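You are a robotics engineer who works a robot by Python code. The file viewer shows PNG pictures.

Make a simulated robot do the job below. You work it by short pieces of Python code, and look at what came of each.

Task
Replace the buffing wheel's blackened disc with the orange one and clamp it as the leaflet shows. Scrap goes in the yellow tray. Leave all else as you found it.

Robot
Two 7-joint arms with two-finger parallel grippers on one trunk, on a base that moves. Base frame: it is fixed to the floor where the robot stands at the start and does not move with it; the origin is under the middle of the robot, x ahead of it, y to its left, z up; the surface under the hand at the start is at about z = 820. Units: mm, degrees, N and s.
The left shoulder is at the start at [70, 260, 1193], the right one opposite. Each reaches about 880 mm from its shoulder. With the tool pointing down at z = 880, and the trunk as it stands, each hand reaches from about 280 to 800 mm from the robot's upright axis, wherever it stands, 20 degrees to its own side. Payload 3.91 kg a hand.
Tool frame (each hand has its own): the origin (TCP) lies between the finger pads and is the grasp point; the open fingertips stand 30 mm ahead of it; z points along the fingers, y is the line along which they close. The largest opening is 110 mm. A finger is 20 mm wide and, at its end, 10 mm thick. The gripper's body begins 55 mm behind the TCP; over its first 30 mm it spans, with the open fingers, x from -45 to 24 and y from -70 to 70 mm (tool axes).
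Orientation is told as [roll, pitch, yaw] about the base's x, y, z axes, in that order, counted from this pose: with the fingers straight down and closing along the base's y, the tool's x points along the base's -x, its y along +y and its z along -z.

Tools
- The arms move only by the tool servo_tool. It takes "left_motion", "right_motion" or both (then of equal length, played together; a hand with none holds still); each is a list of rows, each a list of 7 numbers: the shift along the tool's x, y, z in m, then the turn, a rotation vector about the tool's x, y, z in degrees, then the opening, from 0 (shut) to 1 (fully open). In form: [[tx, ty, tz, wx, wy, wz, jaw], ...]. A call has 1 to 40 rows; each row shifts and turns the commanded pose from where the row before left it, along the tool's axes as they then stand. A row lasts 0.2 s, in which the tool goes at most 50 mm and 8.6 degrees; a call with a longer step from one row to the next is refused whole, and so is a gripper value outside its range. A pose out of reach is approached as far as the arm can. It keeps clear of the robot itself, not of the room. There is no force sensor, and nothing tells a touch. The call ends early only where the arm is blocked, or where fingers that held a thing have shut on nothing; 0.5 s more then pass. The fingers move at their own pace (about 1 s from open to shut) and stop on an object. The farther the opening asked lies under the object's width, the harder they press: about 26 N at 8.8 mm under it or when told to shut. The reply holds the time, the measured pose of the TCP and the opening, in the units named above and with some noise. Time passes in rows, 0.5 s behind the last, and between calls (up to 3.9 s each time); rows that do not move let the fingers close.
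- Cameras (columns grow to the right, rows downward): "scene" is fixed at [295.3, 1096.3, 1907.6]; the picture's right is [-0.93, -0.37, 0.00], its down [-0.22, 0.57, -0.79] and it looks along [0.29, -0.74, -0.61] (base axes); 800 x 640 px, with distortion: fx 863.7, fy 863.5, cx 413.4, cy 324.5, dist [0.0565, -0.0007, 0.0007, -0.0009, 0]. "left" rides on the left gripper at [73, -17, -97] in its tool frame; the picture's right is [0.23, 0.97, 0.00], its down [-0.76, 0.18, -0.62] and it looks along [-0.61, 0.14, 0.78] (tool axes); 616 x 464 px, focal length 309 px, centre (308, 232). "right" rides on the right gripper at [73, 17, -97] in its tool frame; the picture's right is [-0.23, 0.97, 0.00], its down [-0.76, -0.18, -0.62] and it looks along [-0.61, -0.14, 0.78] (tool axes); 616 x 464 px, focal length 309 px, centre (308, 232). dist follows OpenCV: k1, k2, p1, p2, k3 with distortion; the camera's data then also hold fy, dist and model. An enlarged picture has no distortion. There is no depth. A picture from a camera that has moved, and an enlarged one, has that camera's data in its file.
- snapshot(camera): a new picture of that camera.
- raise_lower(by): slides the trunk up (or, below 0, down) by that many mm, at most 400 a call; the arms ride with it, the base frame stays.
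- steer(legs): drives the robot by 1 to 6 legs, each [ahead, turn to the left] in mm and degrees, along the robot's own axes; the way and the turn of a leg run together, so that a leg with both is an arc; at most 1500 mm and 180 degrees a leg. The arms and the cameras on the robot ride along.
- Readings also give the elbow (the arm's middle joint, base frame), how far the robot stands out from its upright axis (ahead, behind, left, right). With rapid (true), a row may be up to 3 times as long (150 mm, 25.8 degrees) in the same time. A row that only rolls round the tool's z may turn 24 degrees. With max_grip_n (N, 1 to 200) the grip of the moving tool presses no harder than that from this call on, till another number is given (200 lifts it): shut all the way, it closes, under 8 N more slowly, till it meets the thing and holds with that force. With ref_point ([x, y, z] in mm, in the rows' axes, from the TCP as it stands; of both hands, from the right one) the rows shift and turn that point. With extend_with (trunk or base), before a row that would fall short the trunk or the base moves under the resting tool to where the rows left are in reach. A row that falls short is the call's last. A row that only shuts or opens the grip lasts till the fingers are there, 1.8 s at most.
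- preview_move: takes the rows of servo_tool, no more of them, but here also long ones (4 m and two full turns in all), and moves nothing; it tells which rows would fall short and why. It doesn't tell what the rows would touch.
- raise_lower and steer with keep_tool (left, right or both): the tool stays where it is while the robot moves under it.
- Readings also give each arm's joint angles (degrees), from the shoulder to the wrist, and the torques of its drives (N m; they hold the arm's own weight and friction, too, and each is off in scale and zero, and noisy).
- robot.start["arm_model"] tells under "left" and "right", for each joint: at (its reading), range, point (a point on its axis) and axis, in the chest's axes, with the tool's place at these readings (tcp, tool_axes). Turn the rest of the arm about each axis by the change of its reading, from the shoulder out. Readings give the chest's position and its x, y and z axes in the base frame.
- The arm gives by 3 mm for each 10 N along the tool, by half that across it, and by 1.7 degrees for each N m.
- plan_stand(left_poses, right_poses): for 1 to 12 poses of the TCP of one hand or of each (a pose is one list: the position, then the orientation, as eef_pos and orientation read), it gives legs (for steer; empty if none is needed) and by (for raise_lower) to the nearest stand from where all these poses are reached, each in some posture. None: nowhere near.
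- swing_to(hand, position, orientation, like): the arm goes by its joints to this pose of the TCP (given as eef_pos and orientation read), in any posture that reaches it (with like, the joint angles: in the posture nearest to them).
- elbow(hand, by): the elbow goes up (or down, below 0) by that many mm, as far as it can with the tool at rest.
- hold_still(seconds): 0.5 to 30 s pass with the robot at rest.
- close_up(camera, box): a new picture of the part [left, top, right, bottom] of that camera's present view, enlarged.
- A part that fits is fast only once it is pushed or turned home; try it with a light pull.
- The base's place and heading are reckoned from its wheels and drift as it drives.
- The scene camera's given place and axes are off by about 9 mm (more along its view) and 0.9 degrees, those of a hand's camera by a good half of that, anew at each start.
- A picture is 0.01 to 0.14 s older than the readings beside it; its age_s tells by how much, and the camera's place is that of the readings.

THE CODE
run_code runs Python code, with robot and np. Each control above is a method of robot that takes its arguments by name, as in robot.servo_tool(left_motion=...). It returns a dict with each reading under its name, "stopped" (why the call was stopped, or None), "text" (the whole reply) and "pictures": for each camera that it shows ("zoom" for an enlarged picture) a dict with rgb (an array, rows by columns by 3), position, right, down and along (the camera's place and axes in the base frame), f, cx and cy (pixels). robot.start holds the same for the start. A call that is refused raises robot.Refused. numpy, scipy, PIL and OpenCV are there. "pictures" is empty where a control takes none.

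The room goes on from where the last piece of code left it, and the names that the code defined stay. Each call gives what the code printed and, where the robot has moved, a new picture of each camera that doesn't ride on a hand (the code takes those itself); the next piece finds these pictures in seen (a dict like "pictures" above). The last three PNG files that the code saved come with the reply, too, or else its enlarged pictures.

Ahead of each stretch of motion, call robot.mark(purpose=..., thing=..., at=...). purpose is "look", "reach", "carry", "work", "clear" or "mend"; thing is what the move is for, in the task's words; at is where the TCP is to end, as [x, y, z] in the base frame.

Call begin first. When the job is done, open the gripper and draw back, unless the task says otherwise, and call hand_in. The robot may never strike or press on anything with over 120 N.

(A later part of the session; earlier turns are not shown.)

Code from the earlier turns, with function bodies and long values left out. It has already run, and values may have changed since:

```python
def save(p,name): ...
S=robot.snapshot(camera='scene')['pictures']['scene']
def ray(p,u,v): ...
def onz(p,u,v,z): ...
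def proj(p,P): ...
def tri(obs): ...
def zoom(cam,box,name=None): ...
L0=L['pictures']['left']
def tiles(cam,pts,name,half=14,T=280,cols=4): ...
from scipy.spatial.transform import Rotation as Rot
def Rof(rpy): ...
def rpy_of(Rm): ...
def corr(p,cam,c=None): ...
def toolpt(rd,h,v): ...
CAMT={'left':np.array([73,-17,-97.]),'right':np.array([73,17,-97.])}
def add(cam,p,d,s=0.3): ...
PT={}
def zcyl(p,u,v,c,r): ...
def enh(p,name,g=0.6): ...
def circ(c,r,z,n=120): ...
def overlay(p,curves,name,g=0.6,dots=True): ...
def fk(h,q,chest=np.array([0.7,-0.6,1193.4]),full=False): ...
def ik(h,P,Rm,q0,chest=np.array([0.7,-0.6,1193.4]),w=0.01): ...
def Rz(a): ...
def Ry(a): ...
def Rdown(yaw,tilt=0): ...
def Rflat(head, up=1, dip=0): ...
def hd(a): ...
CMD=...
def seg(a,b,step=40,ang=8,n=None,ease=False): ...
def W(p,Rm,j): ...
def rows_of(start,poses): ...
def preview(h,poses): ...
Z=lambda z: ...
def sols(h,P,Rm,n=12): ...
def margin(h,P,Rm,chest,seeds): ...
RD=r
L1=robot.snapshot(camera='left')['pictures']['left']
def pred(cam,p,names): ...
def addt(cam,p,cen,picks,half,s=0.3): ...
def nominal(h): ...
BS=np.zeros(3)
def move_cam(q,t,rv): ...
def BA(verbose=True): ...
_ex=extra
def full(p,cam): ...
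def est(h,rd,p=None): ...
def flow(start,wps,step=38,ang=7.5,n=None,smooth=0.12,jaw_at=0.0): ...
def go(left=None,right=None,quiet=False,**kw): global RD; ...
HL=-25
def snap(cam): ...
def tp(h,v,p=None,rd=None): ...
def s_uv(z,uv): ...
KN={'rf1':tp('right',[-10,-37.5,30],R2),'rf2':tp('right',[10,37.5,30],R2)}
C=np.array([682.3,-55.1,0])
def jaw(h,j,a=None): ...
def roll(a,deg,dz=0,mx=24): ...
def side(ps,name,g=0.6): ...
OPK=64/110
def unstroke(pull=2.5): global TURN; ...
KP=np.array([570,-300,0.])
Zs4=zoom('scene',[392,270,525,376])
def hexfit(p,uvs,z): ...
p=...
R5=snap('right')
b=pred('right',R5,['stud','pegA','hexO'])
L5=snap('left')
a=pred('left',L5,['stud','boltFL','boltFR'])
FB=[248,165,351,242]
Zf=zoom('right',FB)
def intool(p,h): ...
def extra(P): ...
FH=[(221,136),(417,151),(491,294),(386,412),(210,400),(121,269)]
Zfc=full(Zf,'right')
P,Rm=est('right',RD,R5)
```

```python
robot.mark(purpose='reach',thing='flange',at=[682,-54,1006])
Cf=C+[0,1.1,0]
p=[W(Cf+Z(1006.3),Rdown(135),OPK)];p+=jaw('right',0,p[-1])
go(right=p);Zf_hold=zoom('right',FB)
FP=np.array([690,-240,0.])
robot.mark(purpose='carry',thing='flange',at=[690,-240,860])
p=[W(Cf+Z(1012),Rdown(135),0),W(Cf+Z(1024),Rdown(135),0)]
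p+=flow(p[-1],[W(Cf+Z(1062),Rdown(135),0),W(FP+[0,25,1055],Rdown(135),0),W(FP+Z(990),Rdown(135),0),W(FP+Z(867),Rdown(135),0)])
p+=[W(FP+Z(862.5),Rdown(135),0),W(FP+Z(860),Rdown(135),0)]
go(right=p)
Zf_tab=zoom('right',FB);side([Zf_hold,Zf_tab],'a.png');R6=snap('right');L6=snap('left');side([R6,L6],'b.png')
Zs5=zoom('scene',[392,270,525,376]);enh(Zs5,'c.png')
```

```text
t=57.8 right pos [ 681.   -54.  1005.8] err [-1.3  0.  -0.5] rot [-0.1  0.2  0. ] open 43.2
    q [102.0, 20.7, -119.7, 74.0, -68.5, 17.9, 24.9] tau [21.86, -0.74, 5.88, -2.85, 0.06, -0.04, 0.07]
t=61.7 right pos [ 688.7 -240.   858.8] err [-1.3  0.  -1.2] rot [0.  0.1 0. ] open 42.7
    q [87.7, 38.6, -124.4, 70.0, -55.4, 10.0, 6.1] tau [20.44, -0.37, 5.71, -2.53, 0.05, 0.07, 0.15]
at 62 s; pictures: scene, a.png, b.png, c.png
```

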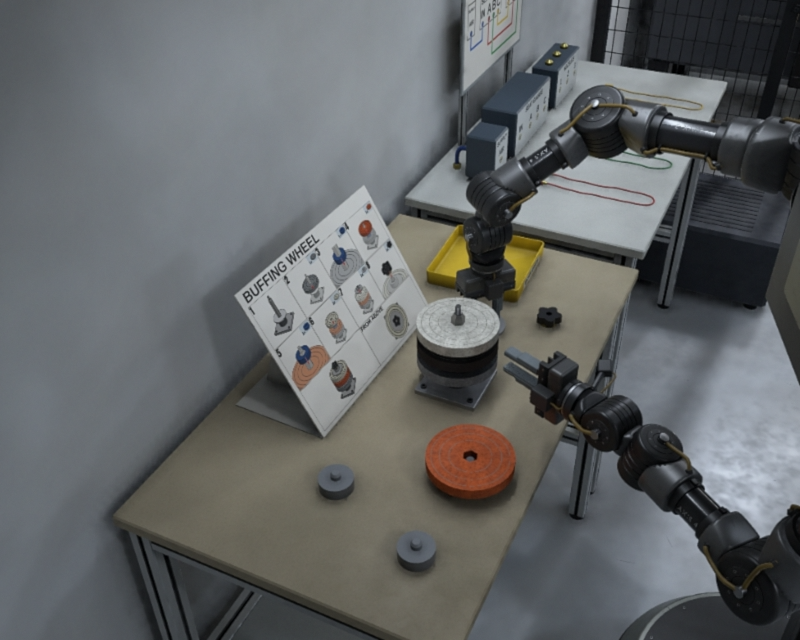

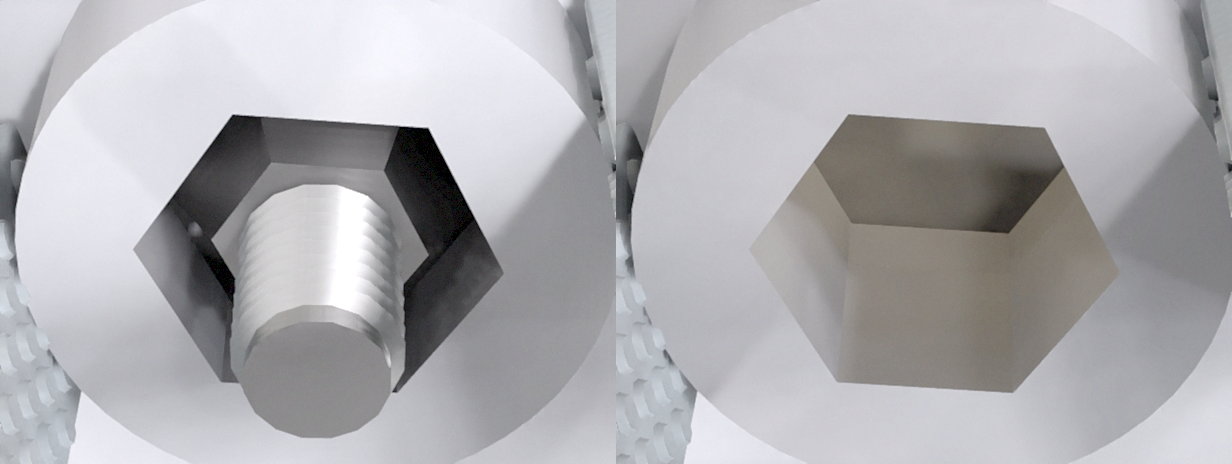

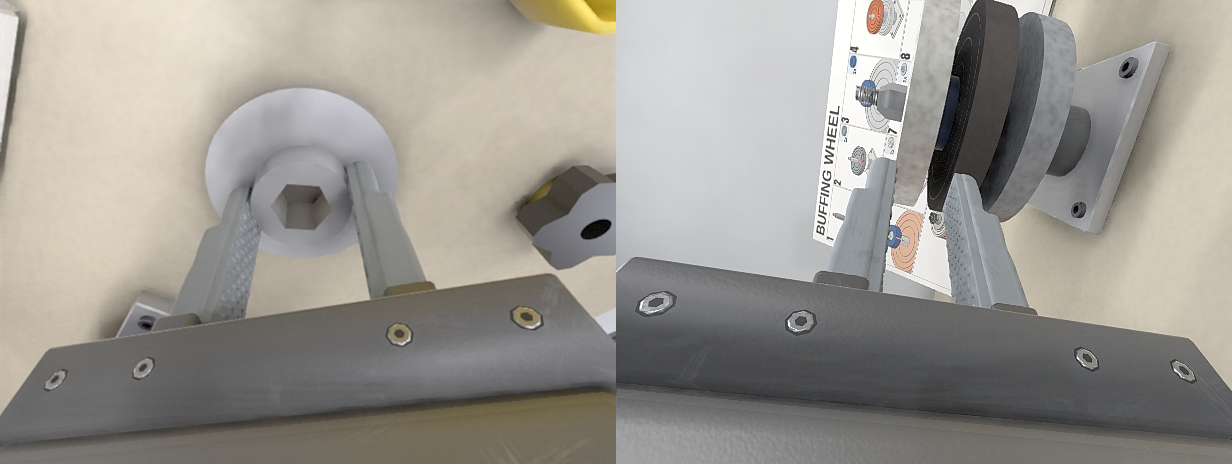

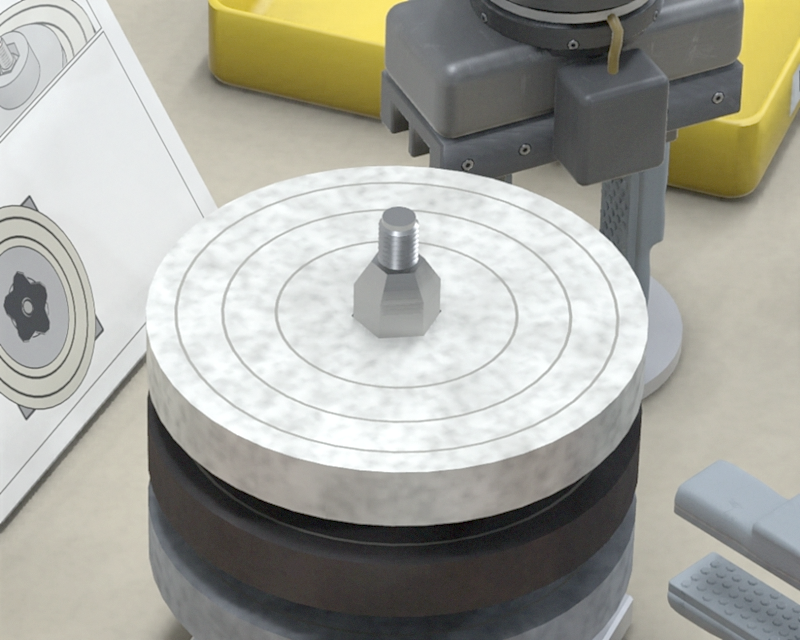

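```python
C=np.array([681.8,-54.8,0])
Zs5c=corr(Zs5,'scene');print([zcyl(Zs5c,397,v,C,74.2)[0] for v in(471,525,564,617)],[np.hypot(*(onz(Zs5c,*uv,968)-C)[:2]).round(1) for uv in[(146,316),(648,316),(397,166),(397,471),(354,300),(440,296)]])
JD=24.5/110
robot.mark(purpose='reach',thing='white disc',at=[float(x) for x in C+Z(958)-83*hd(HL)])
pr=jaw('right',OPK);pr+=flow(pr[-1],[W(FP+Z(910),Rdown(135),OPK),W([685,-215,1045],Rdown(105),0.7)])
pl=jaw('left',JD)+flow(CMD['left'],[W(C+Z(958.2)-109*hd(HL),Rflat(HL,-1),JD)],n=len(pr)-1)
go(left=pl,right=pr)
L7=snap('left');Zl7=zoom('left',[235,115,385,228]);side([L7,Zl7],'a.png');R7=snap('right');enh(R7,'b.png')
Zs6=zoom('scene',[420,290,553,396]);enh(Zs6,'c.png')
```

```text
[969.0, 948.8, 934.0, 913.6] [np.float64(74.5), np.float64(74.9), np.float64(75.5), np.float64(72.9), np.float64(14.5), np.float64(16.4)]
t=64.3 left pos [583.1  -9.1 958.6] err [ 0.1 -0.4  0.4] rot [ 0.2 -0.2 -0.1] open 24.0
    q [17.6, -5.8, -53.6, 85.8, 11.8, -12.9, 98.0] tau [14.32, -8.32, 3.88, 10.36, 0.57, 0.87, -0.07]
t=64.3 right pos [ 685.5 -217.4 1045. ] err [ 0.5 -2.4  0. ] rot [ 0.1 -0.3 -0.1] open 77.1
    q [108.2, 41.5, -119.2, 83.3, -74.6, 15.3, 41.9] tau [19.93, -4.25, 6.77, -2.51, -0.15, 0.13, 0.12]
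at 64 s; pictures: scene, a.png, b.png, c.png
```

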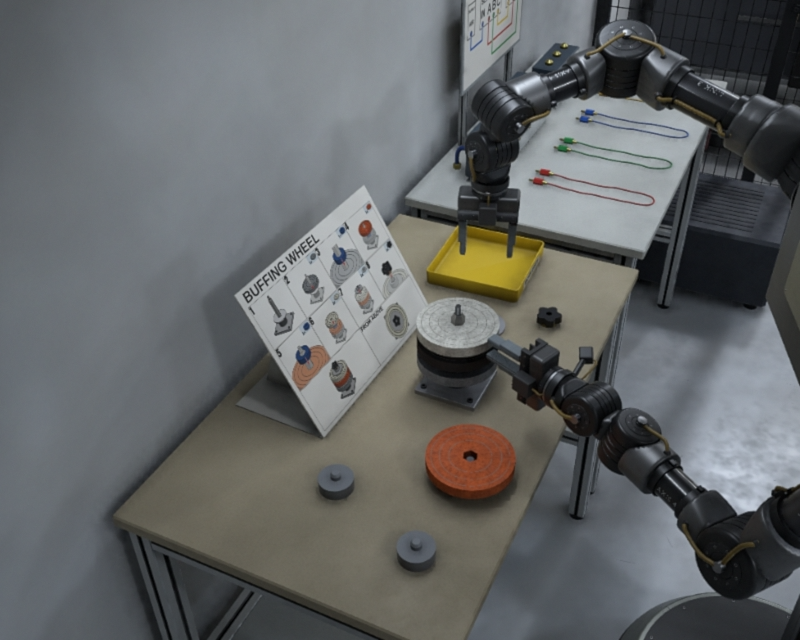

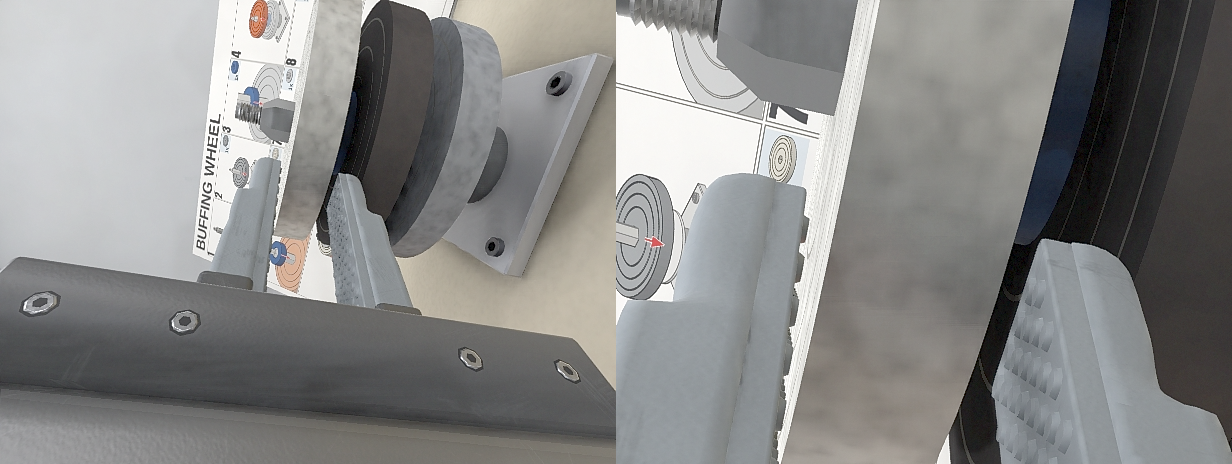

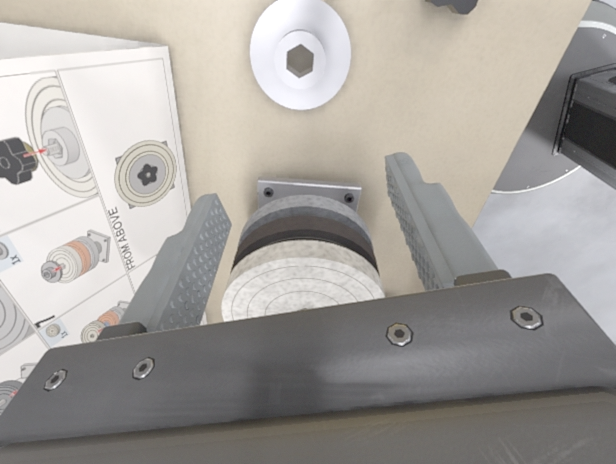

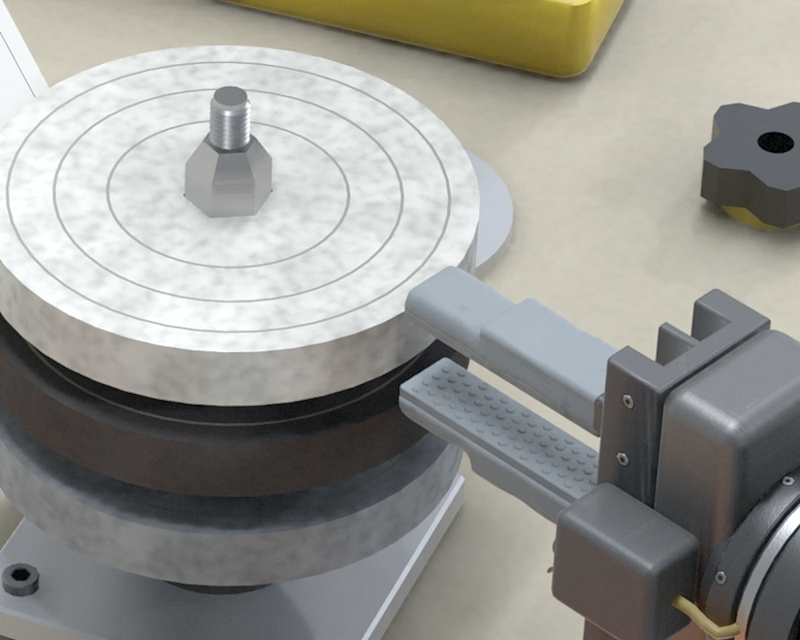

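```python
def ytool(q,u,v,cz,r=74.5,cx=0):
    o,d=ray(q,u,v);o2=o[[0,2]]-[cx,cz];d2=d[[0,2]];a=d2@d2;b=2*o2@d2;cc=o2@o2-r*r;t=(-b-np.sqrt(b*b-4*a*cc))/2/a;return (o+d*t).round(1)
q=intool(Zl7,'left');print(q['position'])
print('tips',onz(q,189,187,30),onz(q,426,238,30))
print('rim',ytool(q,220,190,109),ytool(q,400,235,109),ytool(q,264,0,109),ytool(q,460,0,109))
print('step',[ (lambda o,d:(o+d*(10-o[0])/d[0]).round(1))(*ray(q,*uv)) for uv in[(545,392),(600,412),(530,320),(58,302),(15,303),(72,220)]])
print('black top',ytool(q,571,130,109))
g=np.asarray(Zl7['rgb']).mean(2);print(g[190,205:235].round(0),g[235,390:410].round(0))
```

```text
[ 67.89 -15.59 -93.23]
tips [  9.67 -13.46  30.  ] [ 9.58 12.33 30.  ]
rim [  7.8 -10.   34.9] [ 7.  10.5 34.8] [27.2 -9.4 39.6] [31.2 10.5 41.4]
step [array([10. , 21.2,  2.8]), array([10. , 26.2,  1.3]), array([10. , 21.7, 15.8]), array([ 10. , -23. ,   1.9]), array([ 10. , -26.4,   0.4]), array([ 10. , -23.9,  17. ])]
black top [21.8 25.7 37.8]
[191. 184. 198. 164. 174. 173. 166. 187. 195. 182. 142. 198. 186. 205. 213. 213. 178. 188. 171. 186. 207.  96.  62.  72.  70.  72.  70.  72.  72.  72.] [65. 69. 68. 68. 69. 69. 68. 69. 73. 48.  8. 16. 16. 18. 19. 17. 16. 16. 16. 17.]
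at 64 s; pictures: none, as the robot has not moved
```

```python
RW=Rflat(HL,-1);WP=C+Z(957.6)-81.5*hd(HL)
robot.mark(purpose='reach',thing='white disc',at=WP.tolist())
p=[W(C+Z(957.6)-105*hd(HL),RW,JD)];p+=seg(p[-1],W(WP,RW,JD),n=3);p+=[p[-1]]+jaw('left',0,p[-1])
go(left=p);Lw0=snap('left');Zw0=zoom('left',[215,20,385,250]);Sw0=zoom('scene',[400,250,560,378])
robot.mark(purpose='carry',thing='white disc',at=(WP+Z(75)).tolist())
p=[W(WP+Z(z),RW,0) for z in(3,8,15,23,32,45,60,70,75)]
go(left=p);Lw1=snap('left');Zw1=zoom('left',[215,20,385,250]);Sw1=zoom('scene',[400,250,560,378])
side([Lw0,Lw1],'a.png');side([Sw0,Sw1],'b.png')
```

```text
t=66.2 left pos [607.  -19.6 958.5] err [-0.9  0.8  0.9] rot [ 0.2 -0.2 -0.1] open 19.4
    q [22.7, -7.4, -56.9, 79.0, 14.3, -11.2, 102.3] tau [15.21, -8.4, 4.48, 9.34, 0.86, 0.7, -0.03]
t=68.4 left pos [ 608.7  -20.5 1032.8] err [ 0.8 -0.1  0.2] rot [-0.   0.2 -0. ] open 19.4
    q [25.2, -7.7, -55.4, 89.9, 13.4, -24.0, 101.4] tau [16.69, -9.15, 5.11, 10.26, 0.89, 1.25, -0.21]
at 68 s; pictures: scene, a.png, b.png
```

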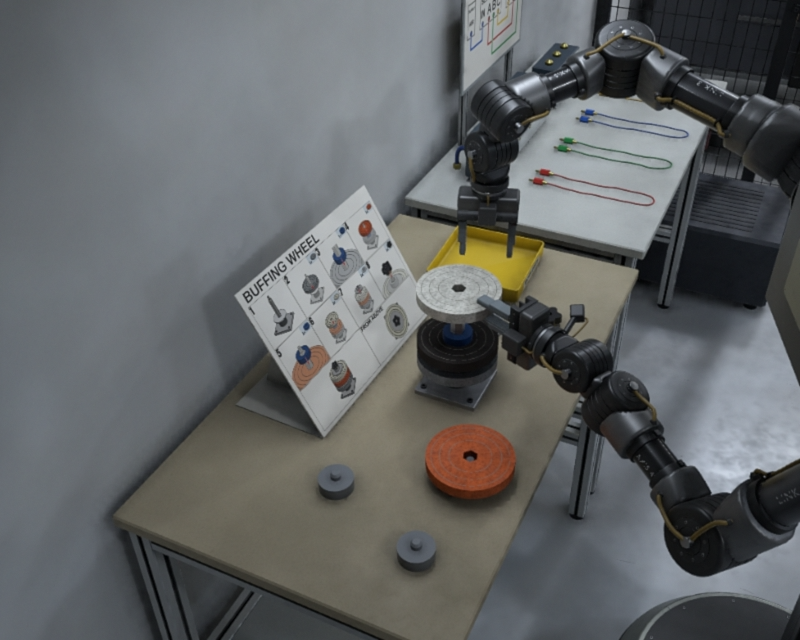

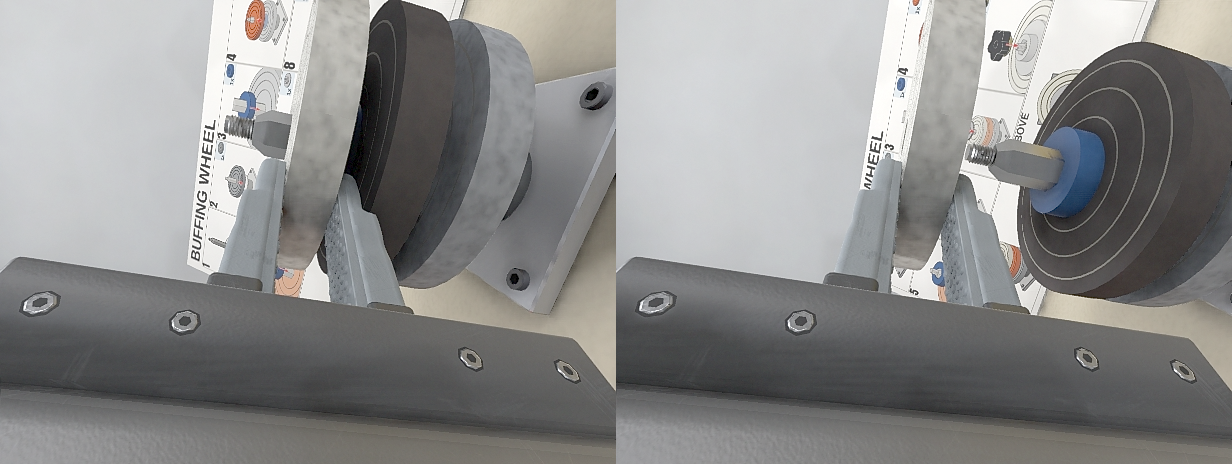

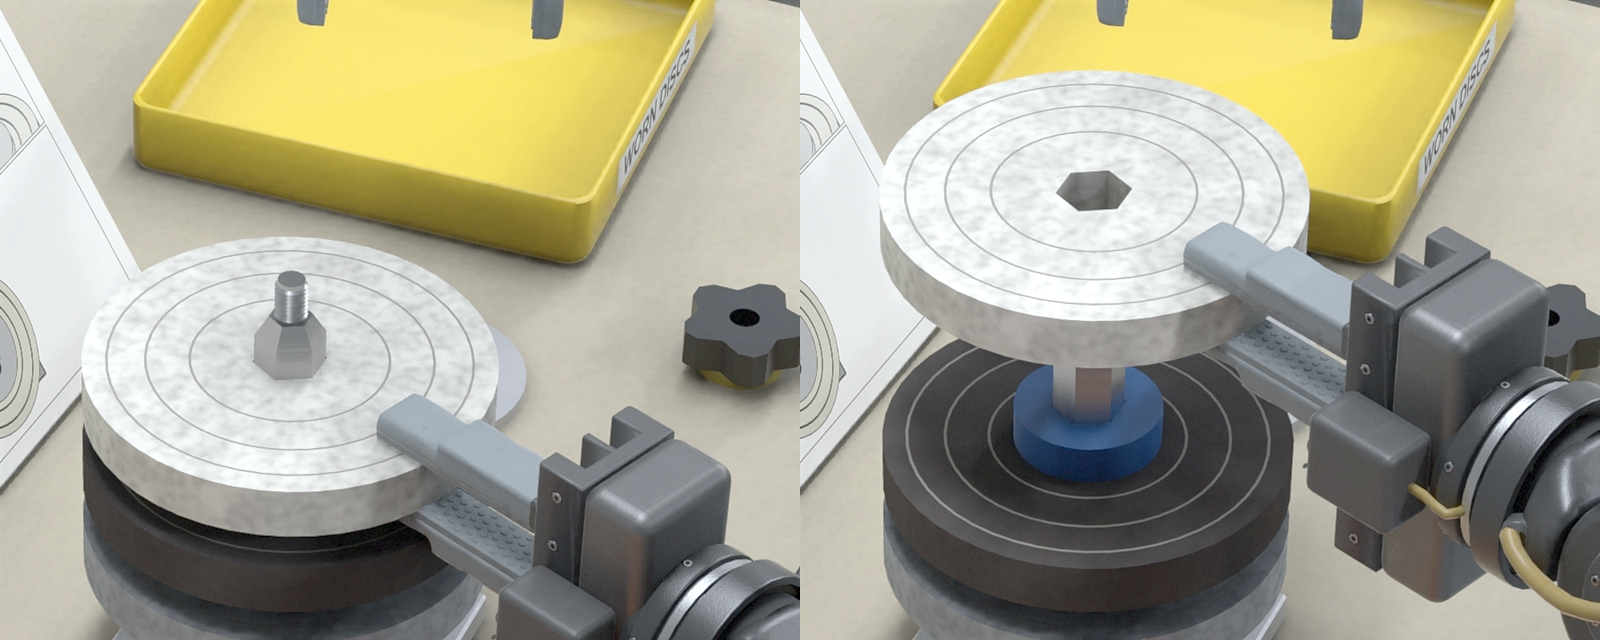

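```python
WH=[(275,172),(314,171),(332,189),(313,209),(274,210),(256,191)];hexfit(corr(Sw1,'scene'),WH,968.5+75)
LH=W([545,395,975],Rflat(-12,-1),0)
pl=flow(CMD['left'],[W(WP+[-15,120,75],Rflat(-22,-1),0),LH])
pr=flow(CMD['right'],[W(Cf+Z(1040),Rdown(105),0.7),W(Cf+Z(966),Rdown(105),0.7)],n=len(pl)-2);pr=[CMD['right']]*2+pr
preview('left',pl);preview('right',pr)
robot.mark(purpose='reach',thing='blue spacer',at=(Cf+Z(966)).tolist())
go(left=pl,right=pr)
R8=snap('right');Zp=zoom('right',[225,115,385,235]);side([R8,Zp],'a.png');enh(zoom('scene',[392,270,525,376]),'b.png')
```

```text
hex centre [ 681.57  -54.35 1043.5 ] R [12.7 13.7 13.2 12.8 13.8 13.2] corner angle 21.07
every row is in reach
every row is in reach
t=71.4 left pos [546.4 395.2 975. ] err [1.4 0.2 0. ] rot [ 0.3  0.3 -0.1] open 19.4
    q [15.1, 37.1, -34.2, 101.0, 2.7, -5.3, 128.6] tau [14.85, 8.04, 8.74, 9.52, 2.16, 0.67, -0.07]
t=71.4 right pos [681.7 -54.3 965.8] err [-0.6 -0.3 -0.2] rot [ 0.   0.  -0.1] open 77.1
    q [97.3, 20.4, -118.8, 72.2, -66.7, 14.3, 54.4] tau [22.52, -0.27, 6.12, -1.97, 0.12, -0.01, 0.16]
at 71 s; pictures: scene, a.png, b.png
```

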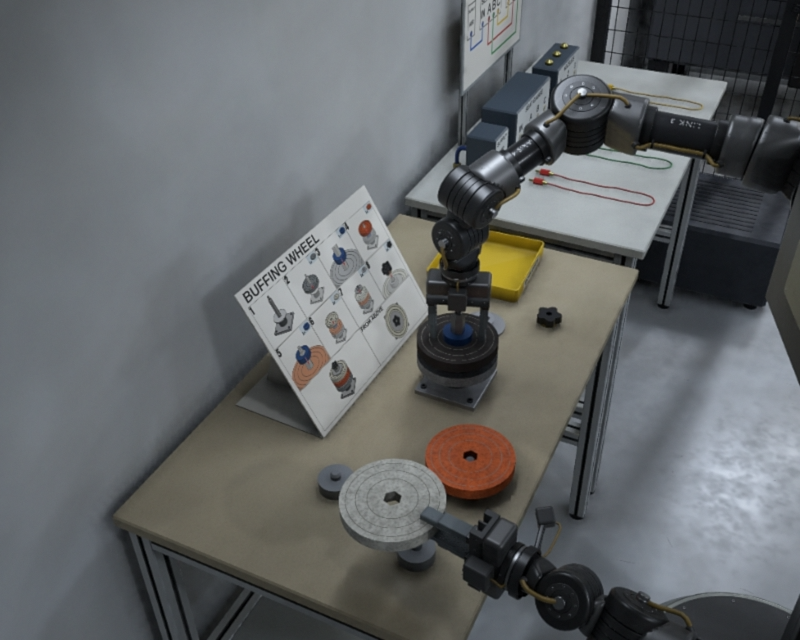

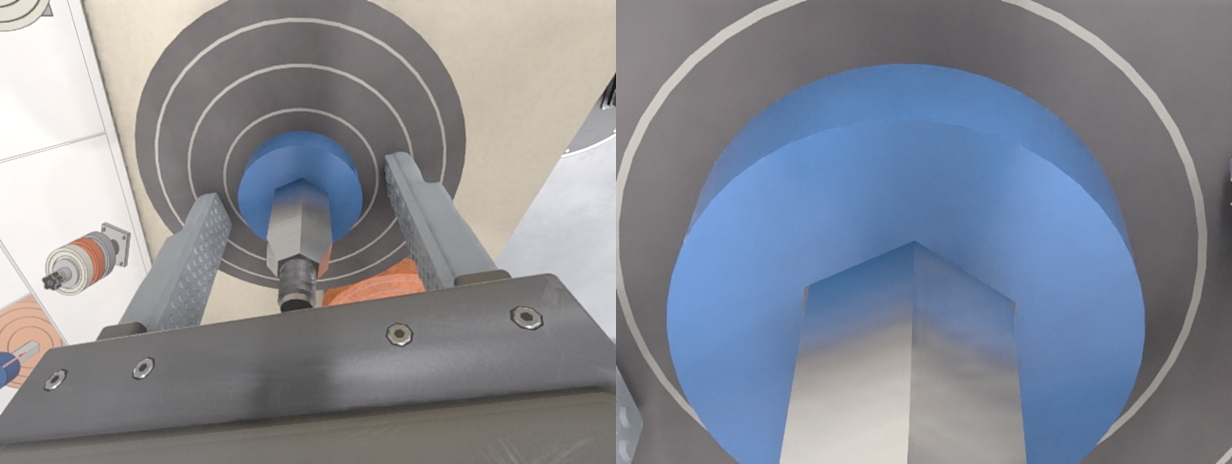

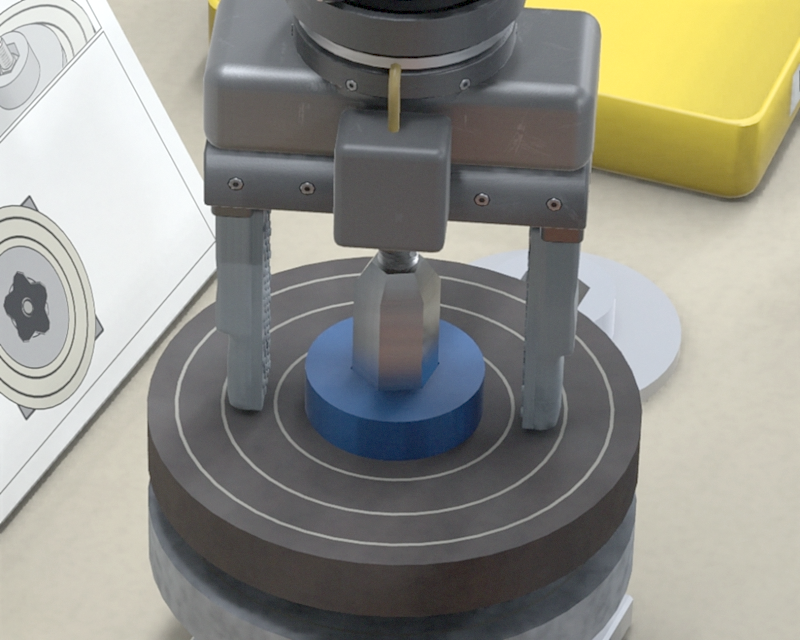

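```python
SB=[225,115,385,235]
go(right=jaw('right',0));Zp_hold=zoom('right',SB);Rp_hold=snap('right')
SP=np.array([575,-195,0.])
robot.mark(purpose='carry',thing='blue spacer',at=[575,-195,854])
p=[W(Cf+Z(966+z),Rdown(105),0) for z in(4,12,24,38,55,72,84)]
p+=flow(p[-1],[W(Cf*0.2+SP*0.8+Z(1040),Rdown(105),0),W(SP+Z(960),Rdown(105),0),W(SP+Z(861),Rdown(105),0)])
p+=[W(SP+Z(856.5),Rdown(105),0),W(SP+Z(854),Rdown(105),0)]
go(right=p)
Zp_tab=zoom('right',SB);side([Zp_hold,Zp_tab],'a.png');enh(zoom('scene',[400,260,580,404]),'b.png')
```

```text
t=72.4 right pos [682.  -54.5 967.2] err [-0.3 -0.5  1.2] rot [ 0.   0.  -0.1] open 52.6
    q [97.3, 20.5, -118.8, 72.2, -66.8, 14.4, 54.3] tau [22.0, 0.36, 6.05, -2.49, -0.04, -0.1, 0.16]
t=76.6 right pos [ 574.2 -195.6  852.9] err [-0.8 -0.6 -1.1] rot [ 0.   0.  -0.1] open 52.6
    q [88.4, 43.3, -123.5, 100.4, -56.0, -7.0, 56.7] tau [18.37, 0.09, 6.04, 0.66, -0.01, 0.06, 0.22]
at 77 s; pictures: scene, a.png, b.png
```

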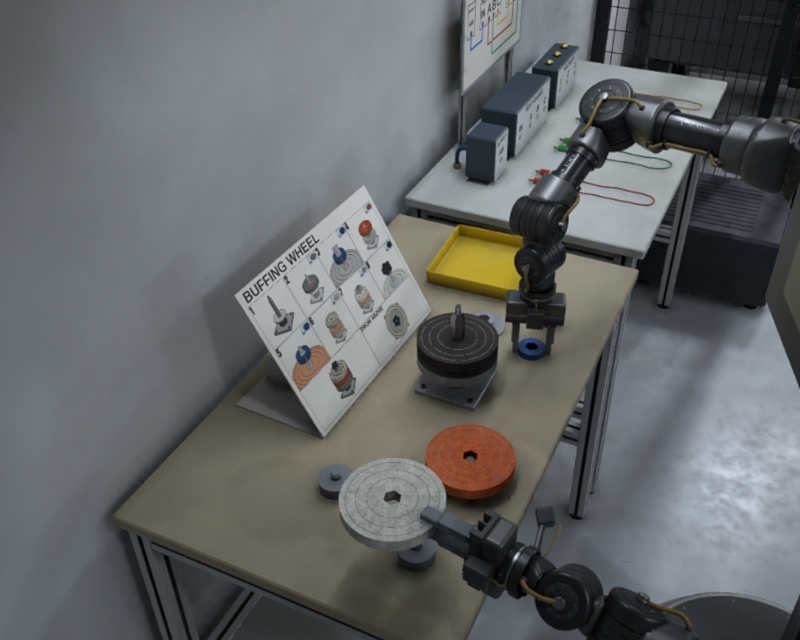

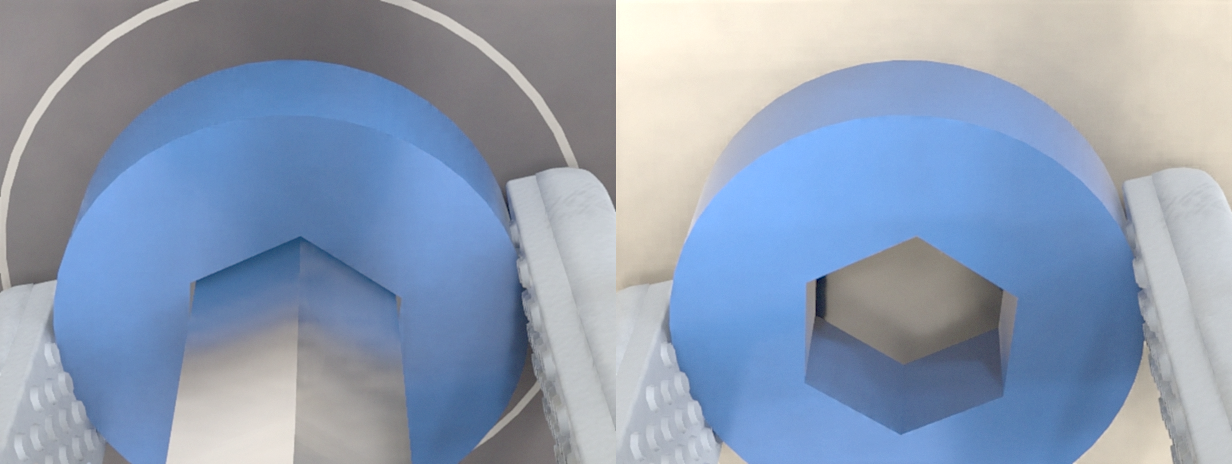

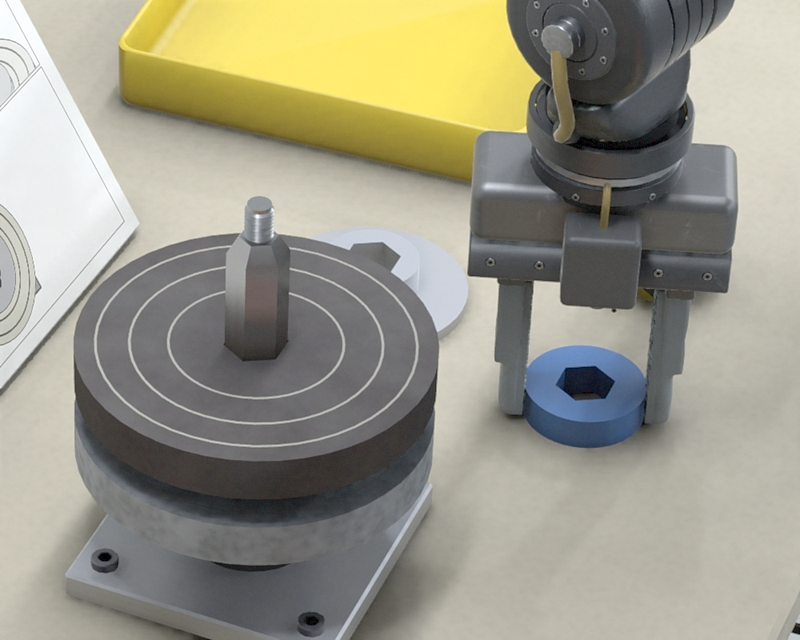

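```python
q=full(L0,'left');q=move_cam(q,Rz(BS[2])@q['position']-q['position']+[BS[0],BS[1],0],[0,0,BS[2]])
hexfit(q,[(271+(u-980)*32/280,65+(v-420)*32/280) for u,v in[(914,312),(1031,312),(1095,425),(1046,534),(931,534),(866,425)]],863.3)
hexfit(full(L1,'left'),[(96.3+(u-980)*36/280,20.5+(v-140)*36/280) for u,v in[(921,3),(1044,42),(1113,173),(1065,262),(948,227),(875,98)]],863.3)
SH=[(300,237),(401,296),(390,394),(286,435),(189,382),(190,283)];hexfit(corr(Zp_hold,'right'),SH,948)
Sc=corr(S,'scene');print('tray',[onz(Sc,*uv,854).round(0) for uv in[(427,269),(518,290),(544,240),(458,225)]],'edge',[onz(Sc,*uv,821.5).round(0) for uv in[(465,636),(602,342),(636,271)]])
HB=-3;RB=Rflat(HB,-1);OR=np.array([584.9,151.1,853.2]);OFF=np.array([0.5,0.8,0])
pb=jaw('right',0.65)
pb+=flow(pb[-1],[W(SP+Z(890),Rdown(105),0.65),W([555,-130,945],Rdown(96,42),JD),W(C+OFF+Z(925)-135*hd(HB),RB,JD),W(C+OFF+Z(923.8)-109*hd(HB),RB,JD)])
print(len(pb));preview('right',pb)
preview('right',pb[::3]+[pb[-1],W(C+Z(924)-81.5*hd(HB),RB,0),W(C+Z(1035)-81.5*hd(HB),RB,0),W([640,-380,1000],Rflat(-10,-1,5),0),W([690,-440,875],Rflat(-5,-1,16),0),W([640,-440,910],Rflat(-5,-1,16),0),W([520,-200,940],Rflat(0,-1),0),W(OR+Z(50)-130*hd(14),Rflat(14,-1),0),W(OR-125*hd(14),Rflat(14,-1),0),W(OR-81.5*hd(14),Rflat(14,-1),0),W(OR+Z(170)-81.5*hd(14),Rflat(14,-1),0),W(C+Z(1035)-81.5*hd(HB),RB,0)]);
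for p in pb[::2]: print(p[0].round(0),'tip',(p[0]+30*p[1][:,2]).round(0),'cam',(p[0]+p[1]@CAMT['right']).round(0),round(p[2],2))
```

```text
hex centre [585.   151.31 863.3 ] R [13.4 13.4 13.4 13.6 13.5 13.4] corner angle -16.67
hex centre [584.91 151.23 863.3 ] R [13.4 13.4 13.4 13.4 13.4 13.4] corner angle -16.73
hex centre [681.71 -54.86 948.  ] R [13.3 13.5 13.6 13.7 13.6 13.6] corner angle 27.08
tray [array([ 855., -349.,  854.]), array([ 648., -344.,  854.]), array([ 648., -554.,  854.]), array([ 853., -546.,  854.])] edge [array([493., 440., 822.]), array([ 452., -277.,  822.]), array([ 435., -552.,  822.])]
23
right hand would fall short: row 16, 17, 18, 19, 20, 21 (row 16: the arm can't take that pose from this posture; short by 6.0 mm and 6.0 degrees; another posture of the arm reaches the last pose; with extend_with the robot looks for a place from which the rows are in reach)
right hand would fall short: row 6, 7, 8 (row 6: the arm can't take that pose from this posture; short by 6.0 mm and 6.0 degrees; another posture of the arm reaches the last pose; with extend_with the robot looks for a place from which the rows are in reach)
[ 575. -195.  854.] tip [ 575. -195.  824.] cam [ 577. -270.  951.] 0.65
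[ 575. -194.  896.] tip [ 575. -193.  866.] cam [ 577. -274.  990.] 0.22
[ 568. -175.  925.] tip [ 567. -167.  897.] cam [ 570. -276.  996.] 0.22
[ 559. -145.  942.] tip [ 557. -129.  916.] cam [ 557. -260.  985.] 0.22
[ 554. -124.  945.] tip [ 555. -105.  922.] cam [ 544. -243.  971.] 0.22
[ 552. -107.  944.] tip [560. -90. 920.] cam [ 523. -222.  974.] 0.22
[551. -90. 941.] tip [565. -76. 919.] cam [ 502. -198.  972.] 0.22
[549. -74. 938.] tip [570. -64. 919.] cam [ 484. -174.  964.] 0.22
[548. -61. 934.] tip [574. -54. 919.] cam [ 468. -152.  951.] 0.22
[548. -52. 930.] tip [576. -49. 921.] cam [ 455. -132.  934.] 0.22
[548. -47. 926.] tip [577. -48. 924.] cam [ 448. -118.  914.] 0.22
[573. -48. 924.] tip [603. -50. 924.] cam [ 473. -116.  907.] 0.22
at 77 s; pictures: scene
```

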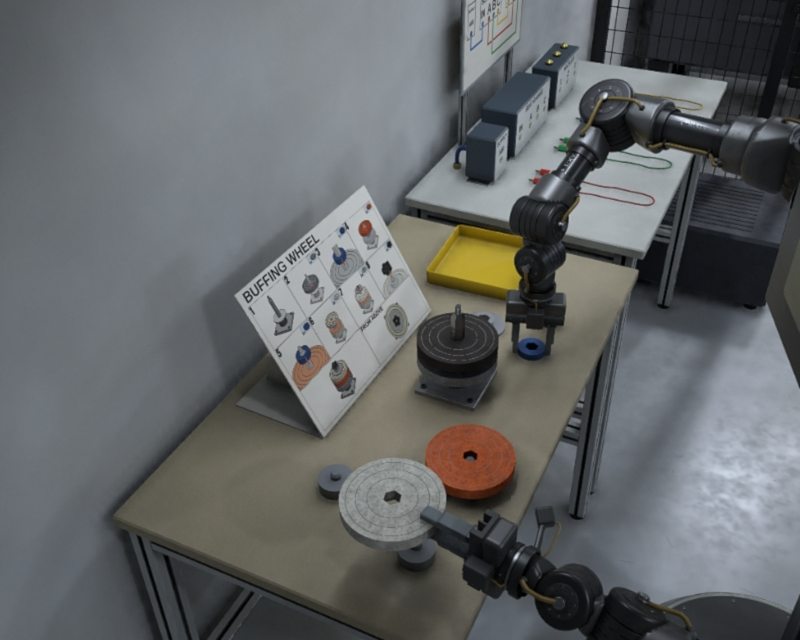

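```python
def mix(Ra,Rb,s): return Ra@Rot.from_rotvec(Rot.from_matrix(Ra.T@Rb).as_rotvec()*s).as_matrix()
def path_black(HB):
    RB=Rflat(HB,-1);pb=jaw('right',0.65)
    pb+=flow(pb[-1],[W(SP+Z(890),Rdown(105),0.65),W([565,-170,935],mix(Rdown(105),RB,0.35),JD),W(C+OFF+Z(925)-128*hd(HB),RB,JD),W(C+OFF+Z(923.8)-109*hd(HB),RB,JD)])
    return pb
for HB in(-3,10,25):
    pb=path_black(HB);print(HB,len(pb));preview('right',pb)
def tochest(P,Rm):
    cp=np.array([21.2,2.2,0]);Ri=Rz(-16.27);return Ri@(P-cp),Ri@Rm
CH=np.array([0,0,1281.5])
for HB in(-3,10,25):
  for z,d in((924,109),(924,81.5),(1035,81.5)):
    b=margin('right',*tochest(C+Z(z)-d*hd(HB),Rflat(HB,-1)),CH,[[20,20,-50,100,30,-20,-70]]);print(HB,z,d,b.round(0))
for HO in(-15,0,14,22):
    b=margin('right',*tochest(OR-81.5*hd(HO),Rflat(HO,-1)),CH,[[20,20,-50,100,30,-20,-70]]);print('orange',HO,b if b is None else b.round(0))
```

```text
-3 16
right hand would fall short: row 10, 11, 12, 13, 14, 15 (row 10: joint 3, 5 at its end (1 is at the shoulder); short by 21.0 mm and 8.0 degrees; another posture of the arm reaches the last pose; with extend_with the robot looks for a place from which the rows are in reach)
10 16
right hand would fall short: row 14, 15 (row 14: joint 3, 6 at its end (1 is at the shoulder); short by 6.0 mm and 4.0 degrees; another posture of the arm reaches the last pose; with extend_with the robot looks for a place from which the rows are in reach)
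25 16
every row is in reach
-3 924 109 [ -2.   3. -38. 104.  58.  -7. -99.  26.]
-3 924 81.5 [  1.   4. -37. 101.  57.  -9. -96.  27.]
-3 1035 81.5 [   5.   -0.  -36.  119.   61.  -21. -117.   23.]
10 924 109 [ -3.  18. -42. 110.  50. -13. -87.  34.]
10 924 81.5 [ -0.  17. -39. 107.  47. -13. -85.  37.]
10 1035 81.5 [   5.   17.  -39.  125.   52.  -31. -101.   19.]
25 924 109 [  0.  37. -47. 111.  40. -11. -67.  33.]
25 924 81.5 [  4.  35. -46. 108.  38. -12. -66.  36.]
25 1035 81.5 [  8.  39. -42. 125.  36. -30. -71.  19.]
orange -15 None
orange 0 [ 11. -19. -62.  54.  80.   1. -76.   4.]
orange 14 [  7.  -5. -64.  76.  66.  -1. -82.  18.]
orange 22 [  7.   3. -65.  83.  58.  -3. -80.  26.]
at 77 s; pictures: scene
```

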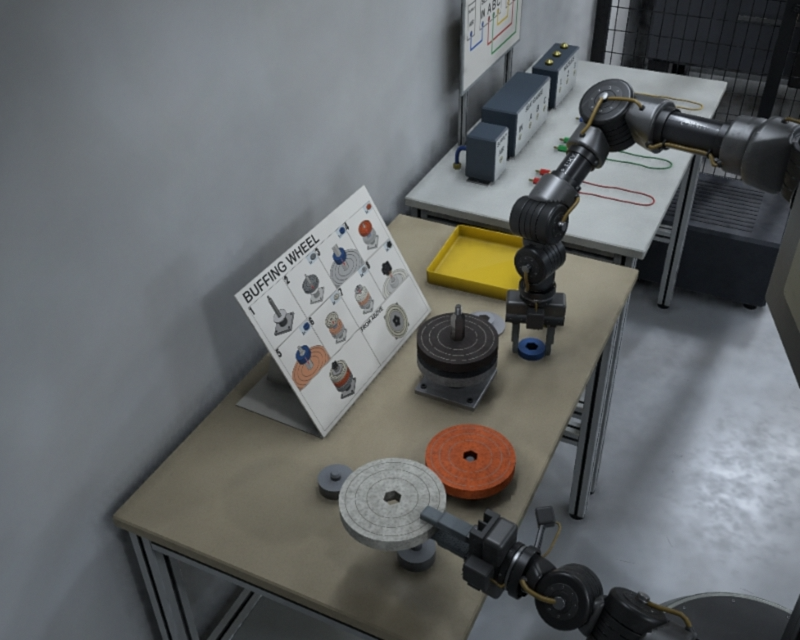

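```python
for HB in(25,32):
  RB=Rflat(HB,-1);pb=path_black(HB)
  for HO,HP in((17,0.3),(17,60.3)):
    RO=Rflat(HO,-1);print(HB,HO,HP,len(pb))
    preview('right',pb+[W(C+Z(924)-81.5*hd(HB),RB,0),W(C+Z(1035)-81.5*hd(HB),RB,0),W([640,-380,1000],Rflat(0,-1,5),0),W([690,-440,875],Rflat(0,-1,16),0),W([640,-440,910],Rflat(0,-1,16),0),W([520,-200,940],Rflat(10,-1),0),W(OR+Z(50)-120*hd(HO),RO,0),W(OR-110*hd(HO),RO,0),W(OR-81.5*hd(HO),RO,0),W(OR+Z(120)-81.5*hd(HO),RO,0),W(C+Z(1035)-81.5*hd(HP),Rflat(HP,-1),0),W(C+Z(924)-81.5*hd(HP),Rflat(HP,-1),0),W(C+Z(924)-120*hd(HP),Rflat(HP,-1),0)]);
```

```text
25 17 0.3 16
every row is in reach
25 17 60.3 16
every row is in reach
32 17 0.3 16
every row is in reach
32 17 60.3 16
every row is in reach
at 77 s; pictures: scene
```

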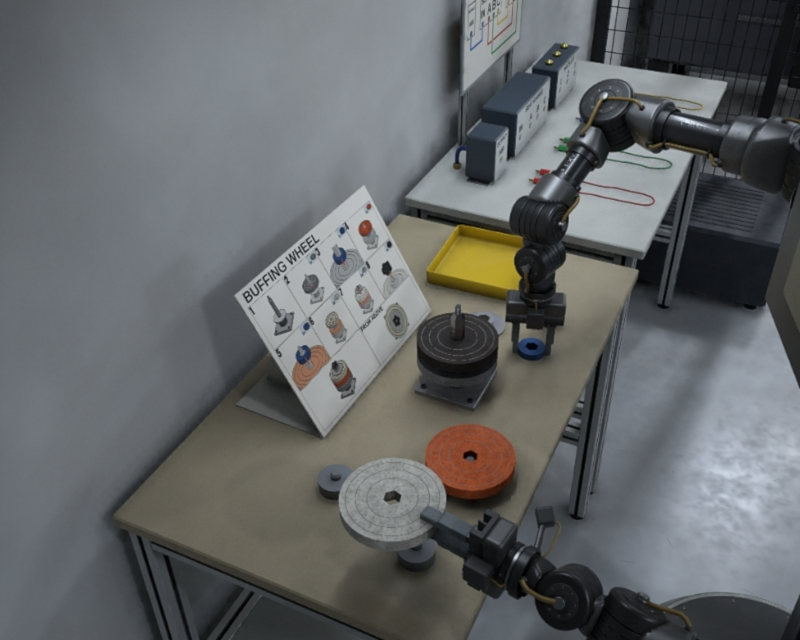

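```python
def box(x,y,z,s=6):
    g=np.meshgrid(*[np.linspace(a,b,max(2,int(abs(b-a)/s)+1)) for a,b in(x,y,z)]);return np.stack([a.ravel() for a in g],1)
def handpts(h,j):
    o=j*55;parts={}
    parts['finger']=np.vstack([box((-10,10),(s*o,s*(o+10)),(3,30),4) for s in(-1,1)]+[box((-10,10),(s*o,s*(o+14)),(-42,3),4) for s in(-1,1)]+[box((-12,12),(s*o,s*(o+16)),(-55,-42),4) for s in(-1,1)])
    parts['body']=np.vstack([box((-21,21),(-55,55),(-106,-55)),box((-45,-20),(-16,16),(-100,-60))])
    cy=CAMT[h][1];parts['cam']=box((60,105),(cy-22,cy+24),(-130,-85))
    t=np.linspace(0,2*np.pi,24);parts['wrist']=np.vstack([np.stack([48*np.cos(t),48*np.sin(t),0*t+z],1) for z in range(-320,-105,10)])
    return parts
def dcyl(P,c,r,z0,z1):
    dr=np.hypot(P[:,0]-c[0],P[:,1]-c[1])-r;dz=np.maximum(z0-P[:,2],P[:,2]-z1)
    return np.where((dr<0)&(dz<0),np.maximum(dr,dz),np.hypot(np.maximum(dr,0),np.maximum(dz,0)))
def dtable(P):
    dx=(452+(P[:,1]+277)*0.0605)-P[:,0];dz=P[:,2]-822
    return np.where((dx<0)&(dz<0),np.maximum(dx,dz),np.hypot(np.maximum(dx,0),np.maximum(dz,0)))
def dtray(P):
    m=np.maximum(np.abs(P[:,0]-751),np.abs(P[:,1]+448));dr=np.abs(m-103)-2;dz=P[:,2]-855
    w=np.where((dr<0)&(dz<0),np.maximum(dr,dz),np.hypot(np.maximum(dr,0),np.maximum(dz,0)))
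    return np.minimum(w,np.where(m<105,P[:,2]-825,1e3))
OBST=dict(table=dtable,tray=dtray,wheel=lambda P:np.minimum(dcyl(P,C,75,820,934),dcyl(P,C,13,820,1005)),knob=lambda P:dcyl(P,KP,27,820,848),spacer=lambda P:dcyl(P,SP,27,820,836),flange=lambda P:np.minimum(dcyl(P,FP,45,820,829),dcyl(P,FP,22,820,844)),orange=lambda P:dcyl(P,OR,74.5,843.2,863.2))
def clear(h,poses,lim=20,held=None,jw=None):
    best={}
    for i,p in enumerate(poses):
        parts=handpts(h,p[2] if jw is None or p[2]>0 else jw/110)
        if held is not None: parts['held']=held
        for n,pts in parts.items():
            P=p[0]+pts@p[1].T
            for k,f in OBST.items():
                d=f(P).min()
                if d<best.get((n,k),(1e9,))[0]: best[(n,k)]=(round(float(d),1),i)
    print({f'{a}-{b}':v for (a,b),v in best.items() if v[0]<lim})
HB=32;RB=Rflat(HB,-1);pb=path_black(HB);clear('right',pb[2:],30);print([(p[0].round(0).tolist(),round(p[2],2)) for p in pb])
```

```text
{'finger-wheel': (3.2, 13), 'finger-spacer': (29.4, 0)}
[([575.0, -195.0, 854.0], 0.65), ([575.0, -195.0, 874.0], 0.65), ([575.0, -195.0, 896.0], 0.22), ([573.0, -191.0, 913.0], 0.22), ([569.0, -184.0, 925.0], 0.22), ([566.0, -176.0, 933.0], 0.22), ([565.0, -169.0, 935.0], 0.22), ([565.0, -164.0, 935.0], 0.22), ([565.0, -159.0, 934.0], 0.22), ([566.0, -155.0, 933.0], 0.22), ([567.0, -150.0, 932.0], 0.22), ([568.0, -145.0, 930.0], 0.22), ([569.0, -138.0, 928.0], 0.22), ([572.0, -130.0, 926.0], 0.22), ([574.0, -121.0, 925.0], 0.22), ([590.0, -112.0, 924.0], 0.22)]
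at 77 s; pictures: none, as the robot has not moved
```

```python
robot.mark(purpose='reach',thing='blackened disc',at=(C+Z(924)-81.5*hd(HB)).tolist())
pb[2][2]=0.65;pb[-1]=W(C+OFF+Z(923.8)-116*hd(HB),RB,JD);pb.append(W(C+OFF+Z(923.8)-110*hd(HB),RB,JD))
r=go(right=pb);print(r['right_elbow'])
R9=snap('right');Zr9=zoom('right',[231,115,381,228]);side([R9,Zr9],'a.png',0.5)
enh(zoom('scene',[420,290,553,396]),'c.png')
```

```text
t=80.9 right pos [ 588.  -112.6  922.7] err [-1.  -0.3 -1.1] rot [-0.2 -0.1 -0. ] open 24.6
    q [33.8, 50.0, -100.5, 107.2, 67.5, -14.9, -48.8] tau [10.5, 7.35, 4.57, 4.01, 1.38, 0.77, 0.24]
[372.7, -447.8, 1057.2]
at 81 s; pictures: scene, a.png, c.png
```

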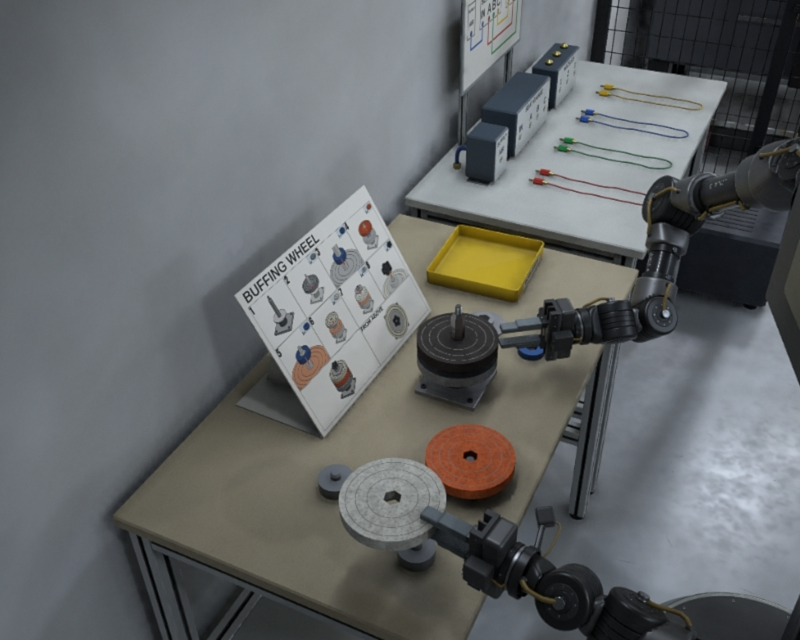

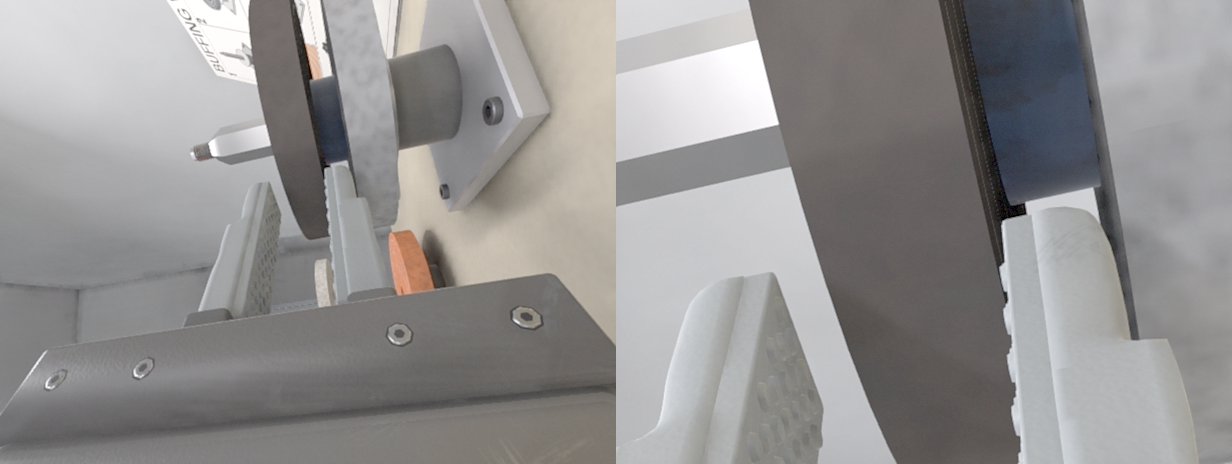

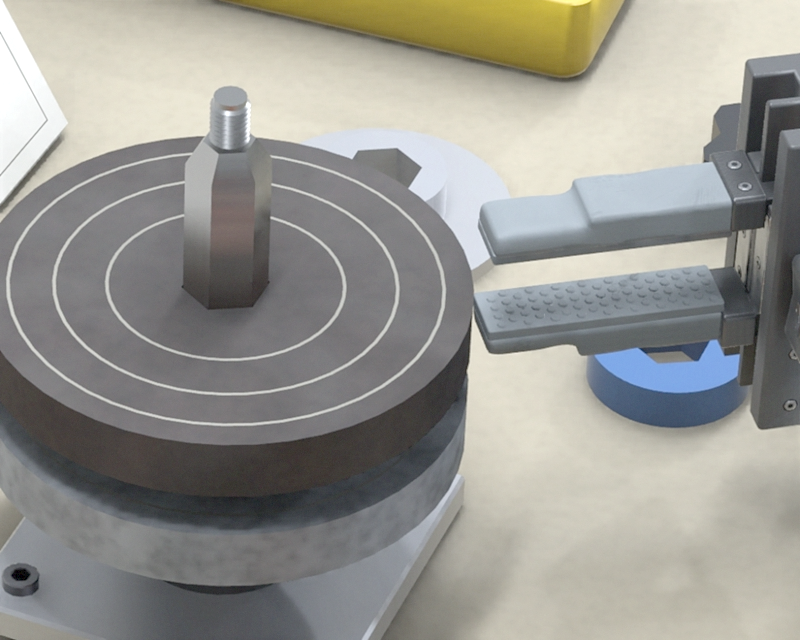

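```python
q=intool(Zr9,'right');print(q['position'])
print('tips',onz(q,157,271,30),onz(q,386,220,30))
print('rim',ytool(q,203,260,110),ytool(q,372,222,110),ytool(q,134,0,110),ytool(q,322,0,110),'grey top',ytool(q,497,200,110))
print('outer',[ (lambda o,d:(o+d*(10-o[0])/d[0]).round(1))(*ray(q,*uv)) for uv in[(514,340),(502,280),(44,420),(60,350)]])
b=pred('right',R9,['stud','boltFR','boltFL','plFR','plFL']);tiles('right',b,'a.png',half=18,cols=5);
```

```text
[ 73.15  21.04 -94.29]
tips [ 10.23 -12.85  30.  ] [10.28 13.05 30.  ]
rim [ 7.4 -8.8 35.9] [ 7.4 11.1 35.9] [34.9 -8.8 44.2] [30.7 10.9 42.1] grey top [ 6.8 25.2 35.8]
outer [array([10. , 23.5,  2.4]), array([10. , 23.7, 13.1]), array([ 10. , -21.7,   5. ]), array([ 10. , -22.3,  17.7])]
at 81 s; pictures: a.png
```

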